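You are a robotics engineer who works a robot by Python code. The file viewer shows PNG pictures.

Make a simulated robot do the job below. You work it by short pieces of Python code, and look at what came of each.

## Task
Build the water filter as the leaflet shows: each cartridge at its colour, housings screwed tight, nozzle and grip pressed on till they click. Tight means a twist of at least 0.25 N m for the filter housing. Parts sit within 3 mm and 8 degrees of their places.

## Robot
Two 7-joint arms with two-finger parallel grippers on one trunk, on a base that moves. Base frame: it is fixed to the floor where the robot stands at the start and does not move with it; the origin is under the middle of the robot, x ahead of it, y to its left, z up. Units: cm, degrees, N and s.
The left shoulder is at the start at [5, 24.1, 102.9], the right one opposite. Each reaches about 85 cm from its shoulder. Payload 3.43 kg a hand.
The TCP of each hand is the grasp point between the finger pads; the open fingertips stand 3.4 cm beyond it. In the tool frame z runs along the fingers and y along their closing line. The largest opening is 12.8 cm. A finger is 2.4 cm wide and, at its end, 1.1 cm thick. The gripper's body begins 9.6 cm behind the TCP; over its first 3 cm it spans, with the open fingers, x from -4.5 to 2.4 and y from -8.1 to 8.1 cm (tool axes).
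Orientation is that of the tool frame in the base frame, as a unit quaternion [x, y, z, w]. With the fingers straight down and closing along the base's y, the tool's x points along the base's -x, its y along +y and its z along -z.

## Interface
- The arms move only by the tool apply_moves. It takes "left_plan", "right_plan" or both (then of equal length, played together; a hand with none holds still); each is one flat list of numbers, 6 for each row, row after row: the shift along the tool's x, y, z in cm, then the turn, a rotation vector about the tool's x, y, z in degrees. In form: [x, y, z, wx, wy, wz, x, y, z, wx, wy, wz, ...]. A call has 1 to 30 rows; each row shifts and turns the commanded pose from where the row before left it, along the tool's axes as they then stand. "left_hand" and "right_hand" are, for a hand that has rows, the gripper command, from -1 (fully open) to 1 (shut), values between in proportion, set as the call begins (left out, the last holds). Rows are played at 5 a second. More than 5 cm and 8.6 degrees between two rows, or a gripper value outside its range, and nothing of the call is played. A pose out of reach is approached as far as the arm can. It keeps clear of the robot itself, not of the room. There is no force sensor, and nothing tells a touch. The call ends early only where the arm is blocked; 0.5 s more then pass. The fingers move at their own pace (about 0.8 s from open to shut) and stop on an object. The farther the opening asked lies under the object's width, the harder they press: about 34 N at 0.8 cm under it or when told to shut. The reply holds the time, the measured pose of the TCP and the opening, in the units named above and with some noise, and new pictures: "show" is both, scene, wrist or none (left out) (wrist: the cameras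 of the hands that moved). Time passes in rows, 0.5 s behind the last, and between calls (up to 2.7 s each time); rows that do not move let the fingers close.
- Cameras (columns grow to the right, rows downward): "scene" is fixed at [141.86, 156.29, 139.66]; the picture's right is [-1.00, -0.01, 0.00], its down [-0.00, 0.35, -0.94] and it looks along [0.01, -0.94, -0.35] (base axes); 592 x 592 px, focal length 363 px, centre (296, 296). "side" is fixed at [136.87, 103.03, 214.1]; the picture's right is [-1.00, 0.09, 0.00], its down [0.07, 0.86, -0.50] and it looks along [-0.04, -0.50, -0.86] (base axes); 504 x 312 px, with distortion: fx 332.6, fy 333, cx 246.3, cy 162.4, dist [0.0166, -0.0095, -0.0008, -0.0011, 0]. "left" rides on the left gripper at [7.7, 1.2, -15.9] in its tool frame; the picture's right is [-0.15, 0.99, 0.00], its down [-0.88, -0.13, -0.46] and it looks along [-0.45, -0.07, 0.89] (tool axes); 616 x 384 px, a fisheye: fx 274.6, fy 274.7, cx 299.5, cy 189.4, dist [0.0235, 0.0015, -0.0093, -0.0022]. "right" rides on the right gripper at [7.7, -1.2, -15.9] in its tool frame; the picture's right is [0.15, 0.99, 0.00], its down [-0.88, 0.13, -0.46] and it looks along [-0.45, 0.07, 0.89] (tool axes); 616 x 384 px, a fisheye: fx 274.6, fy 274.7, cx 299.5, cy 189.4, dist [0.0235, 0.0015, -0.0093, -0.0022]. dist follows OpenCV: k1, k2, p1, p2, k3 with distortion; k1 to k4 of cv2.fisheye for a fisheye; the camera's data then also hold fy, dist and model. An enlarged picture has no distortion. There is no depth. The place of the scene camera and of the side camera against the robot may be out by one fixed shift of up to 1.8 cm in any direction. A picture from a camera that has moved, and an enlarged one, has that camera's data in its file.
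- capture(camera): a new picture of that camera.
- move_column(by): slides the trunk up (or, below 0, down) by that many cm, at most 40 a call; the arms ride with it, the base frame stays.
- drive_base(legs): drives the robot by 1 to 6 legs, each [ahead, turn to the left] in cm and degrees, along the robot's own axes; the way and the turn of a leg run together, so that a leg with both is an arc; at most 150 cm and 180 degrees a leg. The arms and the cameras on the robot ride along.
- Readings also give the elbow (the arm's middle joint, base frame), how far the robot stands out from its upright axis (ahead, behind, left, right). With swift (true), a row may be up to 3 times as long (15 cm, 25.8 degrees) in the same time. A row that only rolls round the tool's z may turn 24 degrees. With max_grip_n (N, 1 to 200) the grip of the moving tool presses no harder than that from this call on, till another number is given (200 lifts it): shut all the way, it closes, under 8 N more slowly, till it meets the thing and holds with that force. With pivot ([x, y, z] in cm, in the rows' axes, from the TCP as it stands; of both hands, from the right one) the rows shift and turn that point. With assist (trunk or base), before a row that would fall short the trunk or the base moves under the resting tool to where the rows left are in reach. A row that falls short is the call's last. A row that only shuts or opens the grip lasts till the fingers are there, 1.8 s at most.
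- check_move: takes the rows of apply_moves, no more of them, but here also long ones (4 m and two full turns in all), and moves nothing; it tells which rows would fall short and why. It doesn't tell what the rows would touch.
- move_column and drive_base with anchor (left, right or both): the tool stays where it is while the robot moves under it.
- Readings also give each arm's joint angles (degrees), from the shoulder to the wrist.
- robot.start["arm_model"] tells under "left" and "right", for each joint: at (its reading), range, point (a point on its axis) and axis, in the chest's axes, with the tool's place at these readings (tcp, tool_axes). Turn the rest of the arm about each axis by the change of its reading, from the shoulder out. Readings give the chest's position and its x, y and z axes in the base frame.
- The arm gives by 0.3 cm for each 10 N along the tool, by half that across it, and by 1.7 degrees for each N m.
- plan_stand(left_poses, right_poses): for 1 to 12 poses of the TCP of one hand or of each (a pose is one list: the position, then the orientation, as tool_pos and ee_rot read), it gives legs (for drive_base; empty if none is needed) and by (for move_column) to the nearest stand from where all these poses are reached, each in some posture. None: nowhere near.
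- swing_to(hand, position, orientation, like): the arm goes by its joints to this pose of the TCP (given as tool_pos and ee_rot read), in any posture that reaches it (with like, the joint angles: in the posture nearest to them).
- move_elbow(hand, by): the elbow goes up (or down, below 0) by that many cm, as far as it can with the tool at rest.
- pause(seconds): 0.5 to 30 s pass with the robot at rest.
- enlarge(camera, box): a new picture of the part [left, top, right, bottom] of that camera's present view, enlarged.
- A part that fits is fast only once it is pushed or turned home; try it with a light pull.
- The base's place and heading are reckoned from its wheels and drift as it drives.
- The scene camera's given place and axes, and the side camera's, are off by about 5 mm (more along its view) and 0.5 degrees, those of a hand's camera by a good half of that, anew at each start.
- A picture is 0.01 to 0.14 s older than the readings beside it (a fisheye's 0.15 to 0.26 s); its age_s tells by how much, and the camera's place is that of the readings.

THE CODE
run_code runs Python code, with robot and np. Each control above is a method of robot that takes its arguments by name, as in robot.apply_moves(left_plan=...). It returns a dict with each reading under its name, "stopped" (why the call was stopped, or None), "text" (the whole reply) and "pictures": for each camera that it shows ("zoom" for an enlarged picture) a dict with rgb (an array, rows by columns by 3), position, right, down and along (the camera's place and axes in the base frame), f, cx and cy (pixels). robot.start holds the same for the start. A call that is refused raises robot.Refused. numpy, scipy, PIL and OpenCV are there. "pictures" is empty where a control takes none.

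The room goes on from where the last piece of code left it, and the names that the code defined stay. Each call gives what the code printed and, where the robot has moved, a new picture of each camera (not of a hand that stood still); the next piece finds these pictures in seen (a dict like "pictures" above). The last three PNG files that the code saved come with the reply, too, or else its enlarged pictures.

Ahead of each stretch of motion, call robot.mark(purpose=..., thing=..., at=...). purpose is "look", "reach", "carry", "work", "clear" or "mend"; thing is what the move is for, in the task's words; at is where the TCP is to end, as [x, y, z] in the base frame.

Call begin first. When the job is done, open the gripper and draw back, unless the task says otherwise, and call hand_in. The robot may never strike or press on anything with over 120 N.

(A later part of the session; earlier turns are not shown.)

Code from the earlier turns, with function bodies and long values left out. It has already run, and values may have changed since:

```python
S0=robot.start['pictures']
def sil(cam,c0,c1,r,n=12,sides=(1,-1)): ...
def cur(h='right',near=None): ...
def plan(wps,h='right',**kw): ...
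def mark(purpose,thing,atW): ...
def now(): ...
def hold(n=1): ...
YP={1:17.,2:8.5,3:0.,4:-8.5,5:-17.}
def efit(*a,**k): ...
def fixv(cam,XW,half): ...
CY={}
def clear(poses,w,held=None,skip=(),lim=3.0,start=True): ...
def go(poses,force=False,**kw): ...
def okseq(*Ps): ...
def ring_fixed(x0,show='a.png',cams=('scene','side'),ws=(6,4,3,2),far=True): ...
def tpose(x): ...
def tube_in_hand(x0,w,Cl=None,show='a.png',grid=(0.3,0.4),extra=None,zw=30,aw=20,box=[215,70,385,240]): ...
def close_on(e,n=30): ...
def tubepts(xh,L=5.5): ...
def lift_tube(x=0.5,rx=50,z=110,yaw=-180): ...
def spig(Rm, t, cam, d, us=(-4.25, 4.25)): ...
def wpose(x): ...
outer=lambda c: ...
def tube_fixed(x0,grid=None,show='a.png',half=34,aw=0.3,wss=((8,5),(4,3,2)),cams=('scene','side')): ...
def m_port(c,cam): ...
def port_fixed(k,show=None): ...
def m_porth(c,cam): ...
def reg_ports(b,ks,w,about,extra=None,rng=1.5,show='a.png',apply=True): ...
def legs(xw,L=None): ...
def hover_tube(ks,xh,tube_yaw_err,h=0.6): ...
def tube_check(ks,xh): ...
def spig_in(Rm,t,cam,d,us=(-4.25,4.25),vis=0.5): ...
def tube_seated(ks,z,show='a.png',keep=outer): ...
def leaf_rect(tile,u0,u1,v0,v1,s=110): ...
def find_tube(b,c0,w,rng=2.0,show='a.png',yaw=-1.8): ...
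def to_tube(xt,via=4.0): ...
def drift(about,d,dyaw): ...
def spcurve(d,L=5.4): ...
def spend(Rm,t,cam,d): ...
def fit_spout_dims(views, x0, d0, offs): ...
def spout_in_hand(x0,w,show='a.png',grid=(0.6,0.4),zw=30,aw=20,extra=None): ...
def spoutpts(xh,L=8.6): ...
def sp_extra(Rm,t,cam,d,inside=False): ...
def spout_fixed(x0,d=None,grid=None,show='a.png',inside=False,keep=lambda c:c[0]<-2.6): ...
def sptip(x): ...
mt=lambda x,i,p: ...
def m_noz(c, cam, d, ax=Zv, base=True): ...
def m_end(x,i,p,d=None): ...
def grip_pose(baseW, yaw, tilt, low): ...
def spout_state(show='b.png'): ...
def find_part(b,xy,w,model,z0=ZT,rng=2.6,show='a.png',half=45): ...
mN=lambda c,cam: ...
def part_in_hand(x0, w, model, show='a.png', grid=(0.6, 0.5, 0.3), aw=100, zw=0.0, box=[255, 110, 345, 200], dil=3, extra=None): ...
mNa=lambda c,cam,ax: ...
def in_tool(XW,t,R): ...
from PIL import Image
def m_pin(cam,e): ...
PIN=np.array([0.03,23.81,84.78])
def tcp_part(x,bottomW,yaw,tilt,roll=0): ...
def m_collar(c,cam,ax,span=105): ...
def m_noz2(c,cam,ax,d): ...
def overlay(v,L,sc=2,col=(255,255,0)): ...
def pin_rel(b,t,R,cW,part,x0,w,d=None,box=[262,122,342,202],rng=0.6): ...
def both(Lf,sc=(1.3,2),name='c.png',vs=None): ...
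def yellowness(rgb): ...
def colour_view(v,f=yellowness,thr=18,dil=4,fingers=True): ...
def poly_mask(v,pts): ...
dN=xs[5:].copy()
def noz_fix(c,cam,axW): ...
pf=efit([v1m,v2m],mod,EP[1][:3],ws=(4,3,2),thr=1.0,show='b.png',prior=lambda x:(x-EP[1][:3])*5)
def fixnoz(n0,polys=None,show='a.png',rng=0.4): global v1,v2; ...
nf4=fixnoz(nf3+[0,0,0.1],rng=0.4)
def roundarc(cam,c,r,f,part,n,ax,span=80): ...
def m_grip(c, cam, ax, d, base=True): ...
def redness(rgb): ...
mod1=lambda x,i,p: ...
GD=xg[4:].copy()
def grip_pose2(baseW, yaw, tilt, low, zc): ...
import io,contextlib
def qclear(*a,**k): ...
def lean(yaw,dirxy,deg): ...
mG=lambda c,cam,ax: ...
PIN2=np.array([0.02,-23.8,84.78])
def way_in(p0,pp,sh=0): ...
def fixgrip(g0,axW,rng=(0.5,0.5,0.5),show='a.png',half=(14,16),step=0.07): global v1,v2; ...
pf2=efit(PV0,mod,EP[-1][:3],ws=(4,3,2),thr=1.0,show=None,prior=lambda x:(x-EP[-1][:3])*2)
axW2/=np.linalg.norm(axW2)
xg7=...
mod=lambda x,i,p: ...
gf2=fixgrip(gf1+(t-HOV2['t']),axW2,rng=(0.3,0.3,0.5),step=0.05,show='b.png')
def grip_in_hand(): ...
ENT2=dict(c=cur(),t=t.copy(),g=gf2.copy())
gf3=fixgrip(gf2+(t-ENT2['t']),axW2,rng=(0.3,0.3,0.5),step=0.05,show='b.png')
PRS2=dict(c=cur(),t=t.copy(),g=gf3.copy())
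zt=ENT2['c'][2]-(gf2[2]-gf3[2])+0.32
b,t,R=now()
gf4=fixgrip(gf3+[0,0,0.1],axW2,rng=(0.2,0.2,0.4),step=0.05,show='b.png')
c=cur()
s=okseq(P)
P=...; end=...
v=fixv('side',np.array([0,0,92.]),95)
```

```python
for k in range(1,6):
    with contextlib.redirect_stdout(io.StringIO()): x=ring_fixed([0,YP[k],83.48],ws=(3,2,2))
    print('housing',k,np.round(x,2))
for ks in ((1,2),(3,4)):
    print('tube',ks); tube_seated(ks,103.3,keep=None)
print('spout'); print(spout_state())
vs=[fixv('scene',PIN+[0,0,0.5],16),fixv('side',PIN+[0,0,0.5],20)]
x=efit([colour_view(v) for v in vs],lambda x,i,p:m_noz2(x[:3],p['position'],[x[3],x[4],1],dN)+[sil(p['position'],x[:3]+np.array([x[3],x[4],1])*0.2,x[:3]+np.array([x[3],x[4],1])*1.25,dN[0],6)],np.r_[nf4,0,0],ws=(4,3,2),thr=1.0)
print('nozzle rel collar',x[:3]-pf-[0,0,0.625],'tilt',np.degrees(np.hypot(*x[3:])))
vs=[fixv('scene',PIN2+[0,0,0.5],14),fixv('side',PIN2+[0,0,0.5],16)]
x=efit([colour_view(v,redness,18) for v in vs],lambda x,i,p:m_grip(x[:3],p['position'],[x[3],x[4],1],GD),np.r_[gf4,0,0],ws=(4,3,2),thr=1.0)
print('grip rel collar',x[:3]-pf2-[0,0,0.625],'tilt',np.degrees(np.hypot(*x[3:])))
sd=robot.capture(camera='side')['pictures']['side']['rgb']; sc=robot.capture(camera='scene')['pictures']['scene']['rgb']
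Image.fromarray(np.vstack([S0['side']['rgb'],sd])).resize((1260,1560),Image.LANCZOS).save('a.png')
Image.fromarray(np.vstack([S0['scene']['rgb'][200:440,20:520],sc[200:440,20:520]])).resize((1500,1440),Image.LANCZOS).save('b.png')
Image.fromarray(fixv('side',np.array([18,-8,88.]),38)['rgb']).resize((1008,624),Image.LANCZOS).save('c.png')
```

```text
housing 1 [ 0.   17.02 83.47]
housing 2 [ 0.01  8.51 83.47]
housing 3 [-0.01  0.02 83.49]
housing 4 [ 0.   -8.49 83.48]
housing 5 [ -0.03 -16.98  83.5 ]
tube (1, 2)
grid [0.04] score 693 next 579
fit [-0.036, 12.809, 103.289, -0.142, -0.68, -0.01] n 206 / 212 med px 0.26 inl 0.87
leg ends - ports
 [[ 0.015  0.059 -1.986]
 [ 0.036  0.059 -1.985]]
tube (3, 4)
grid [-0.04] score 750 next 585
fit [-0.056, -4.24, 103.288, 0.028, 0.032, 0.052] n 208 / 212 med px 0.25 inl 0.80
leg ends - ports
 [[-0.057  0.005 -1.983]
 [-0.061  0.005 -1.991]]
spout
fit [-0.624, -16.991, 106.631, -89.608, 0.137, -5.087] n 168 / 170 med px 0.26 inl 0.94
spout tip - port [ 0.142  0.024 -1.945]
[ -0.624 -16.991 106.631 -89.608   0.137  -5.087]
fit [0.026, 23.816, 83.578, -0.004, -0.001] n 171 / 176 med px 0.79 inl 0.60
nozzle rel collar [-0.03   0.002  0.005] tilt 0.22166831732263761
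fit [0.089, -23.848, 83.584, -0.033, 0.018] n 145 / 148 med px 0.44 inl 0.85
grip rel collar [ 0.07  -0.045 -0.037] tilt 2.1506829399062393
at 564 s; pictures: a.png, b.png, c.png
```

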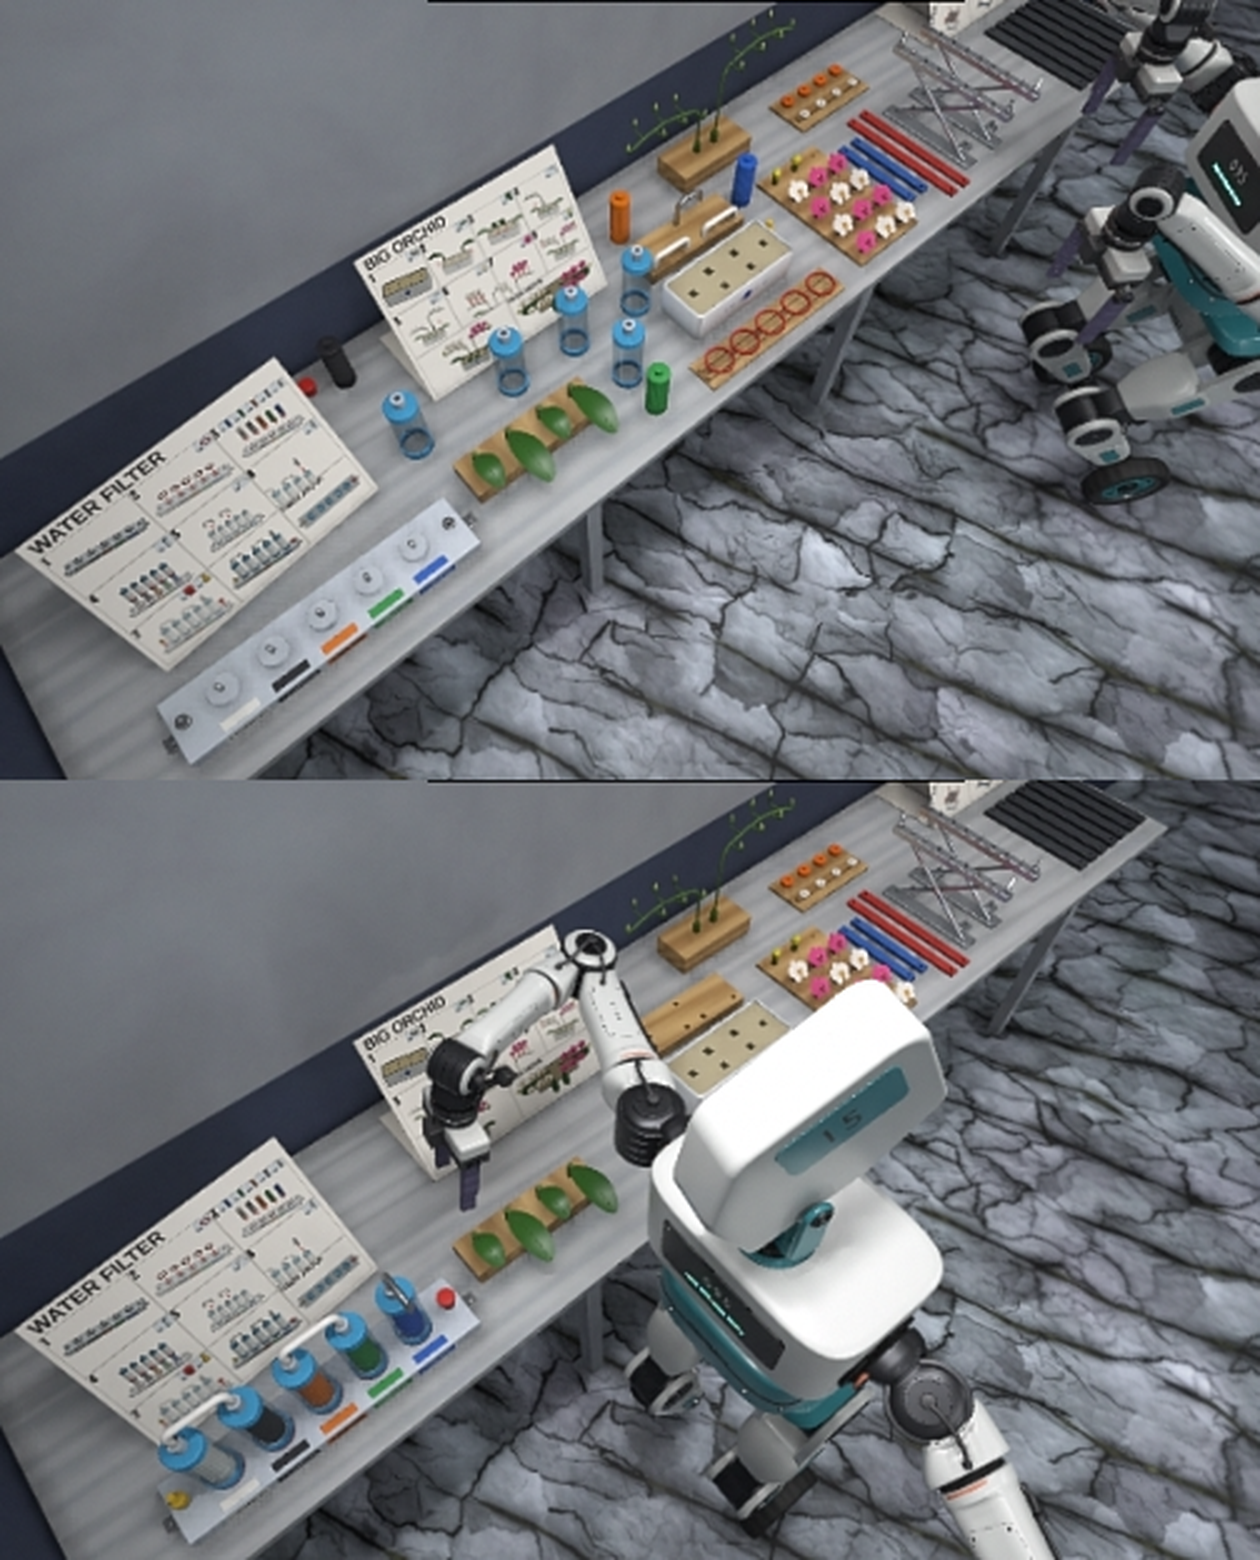

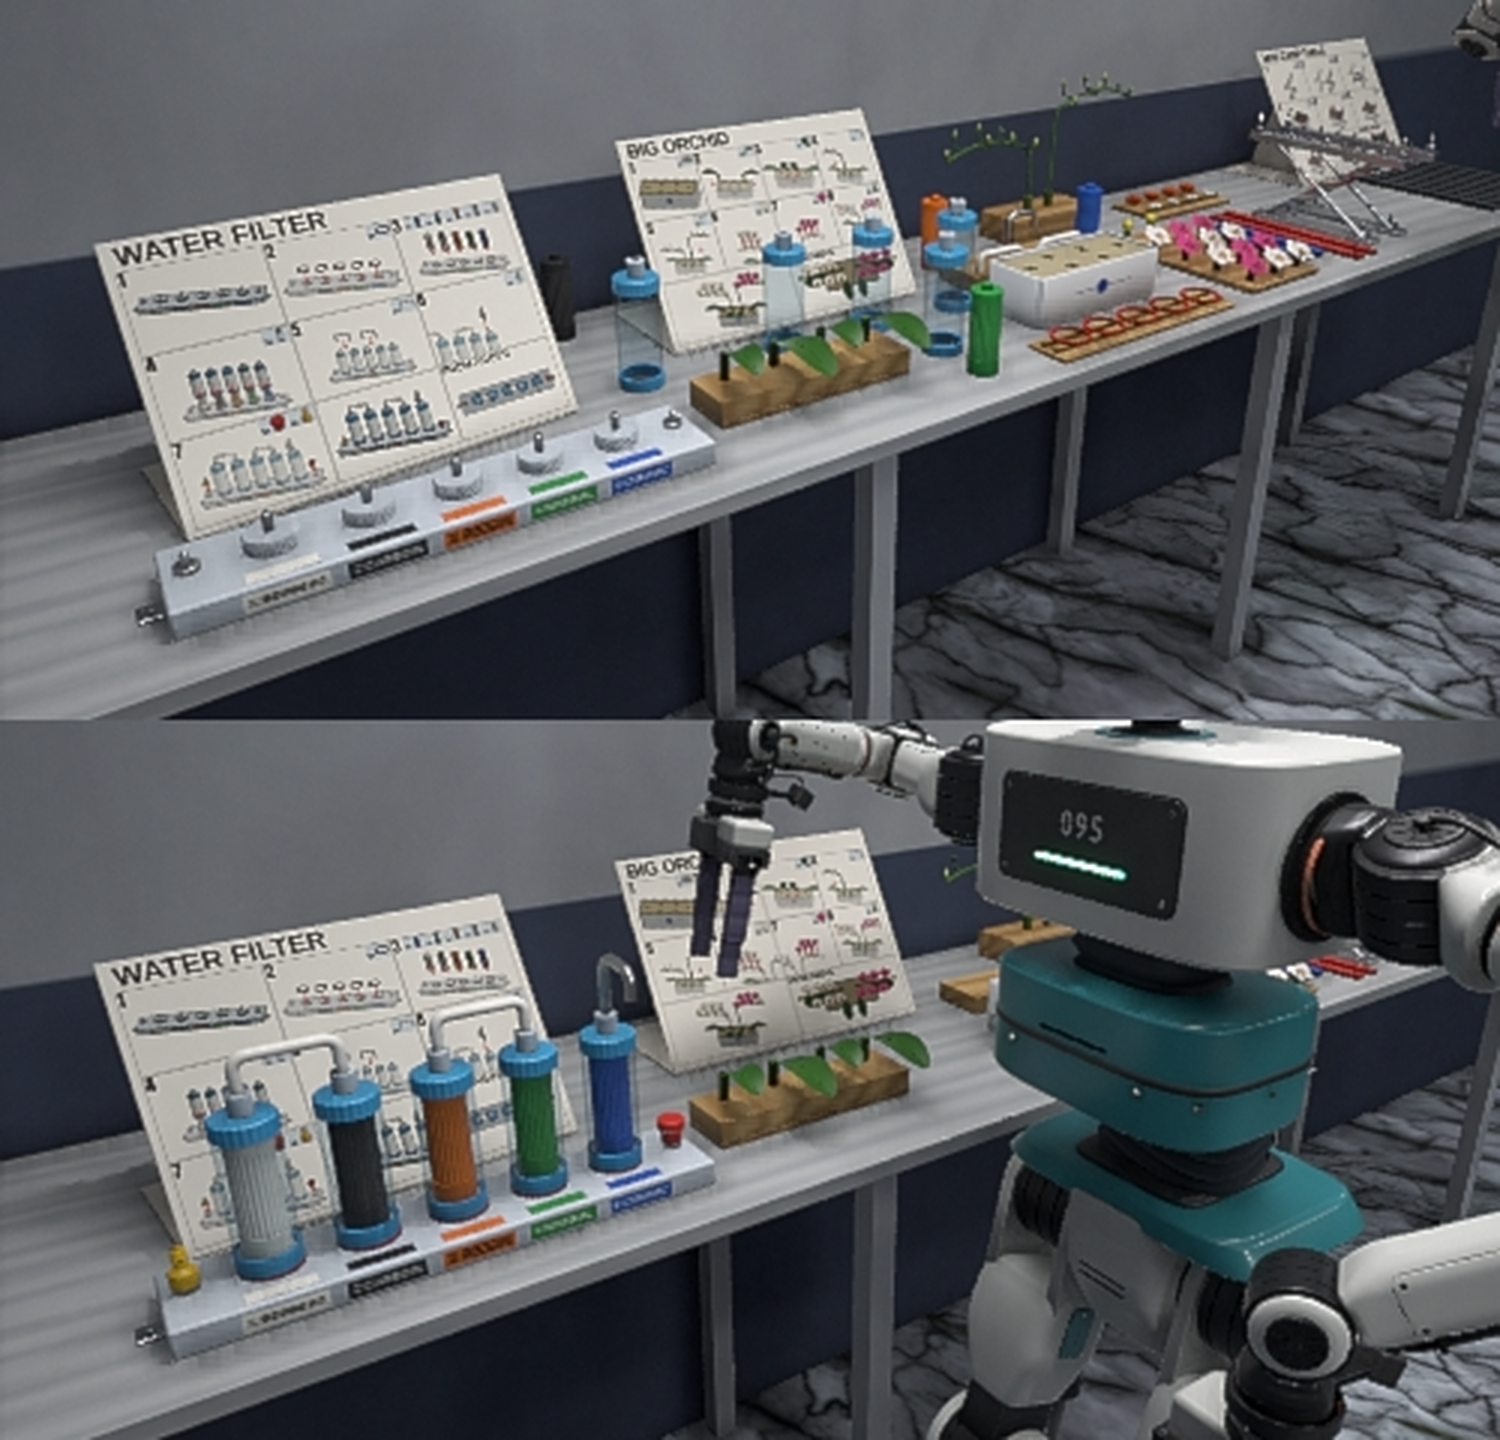

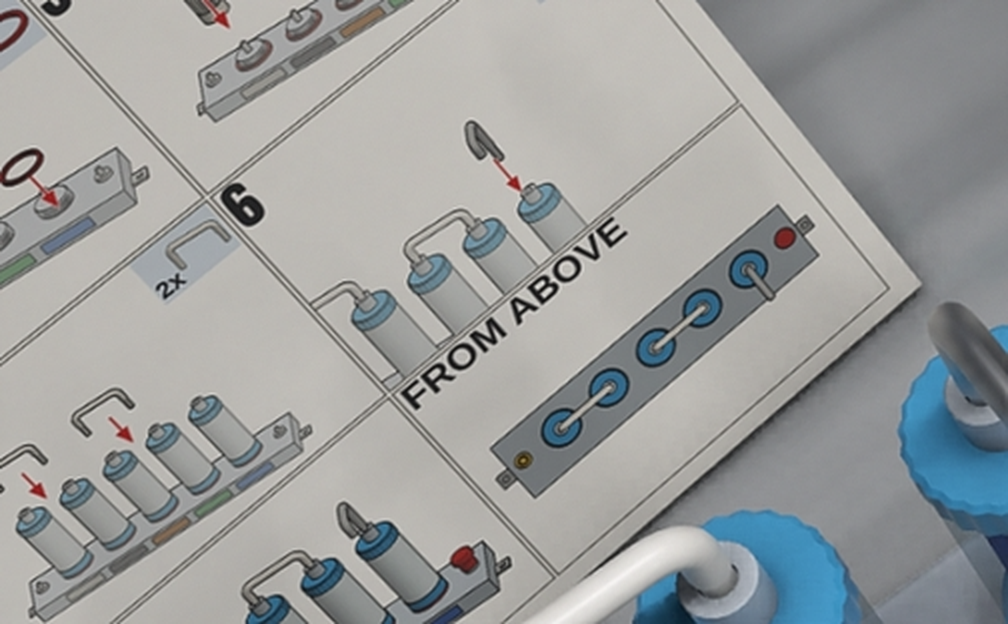

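Request:
hand_in()

```text
Handed in.
```

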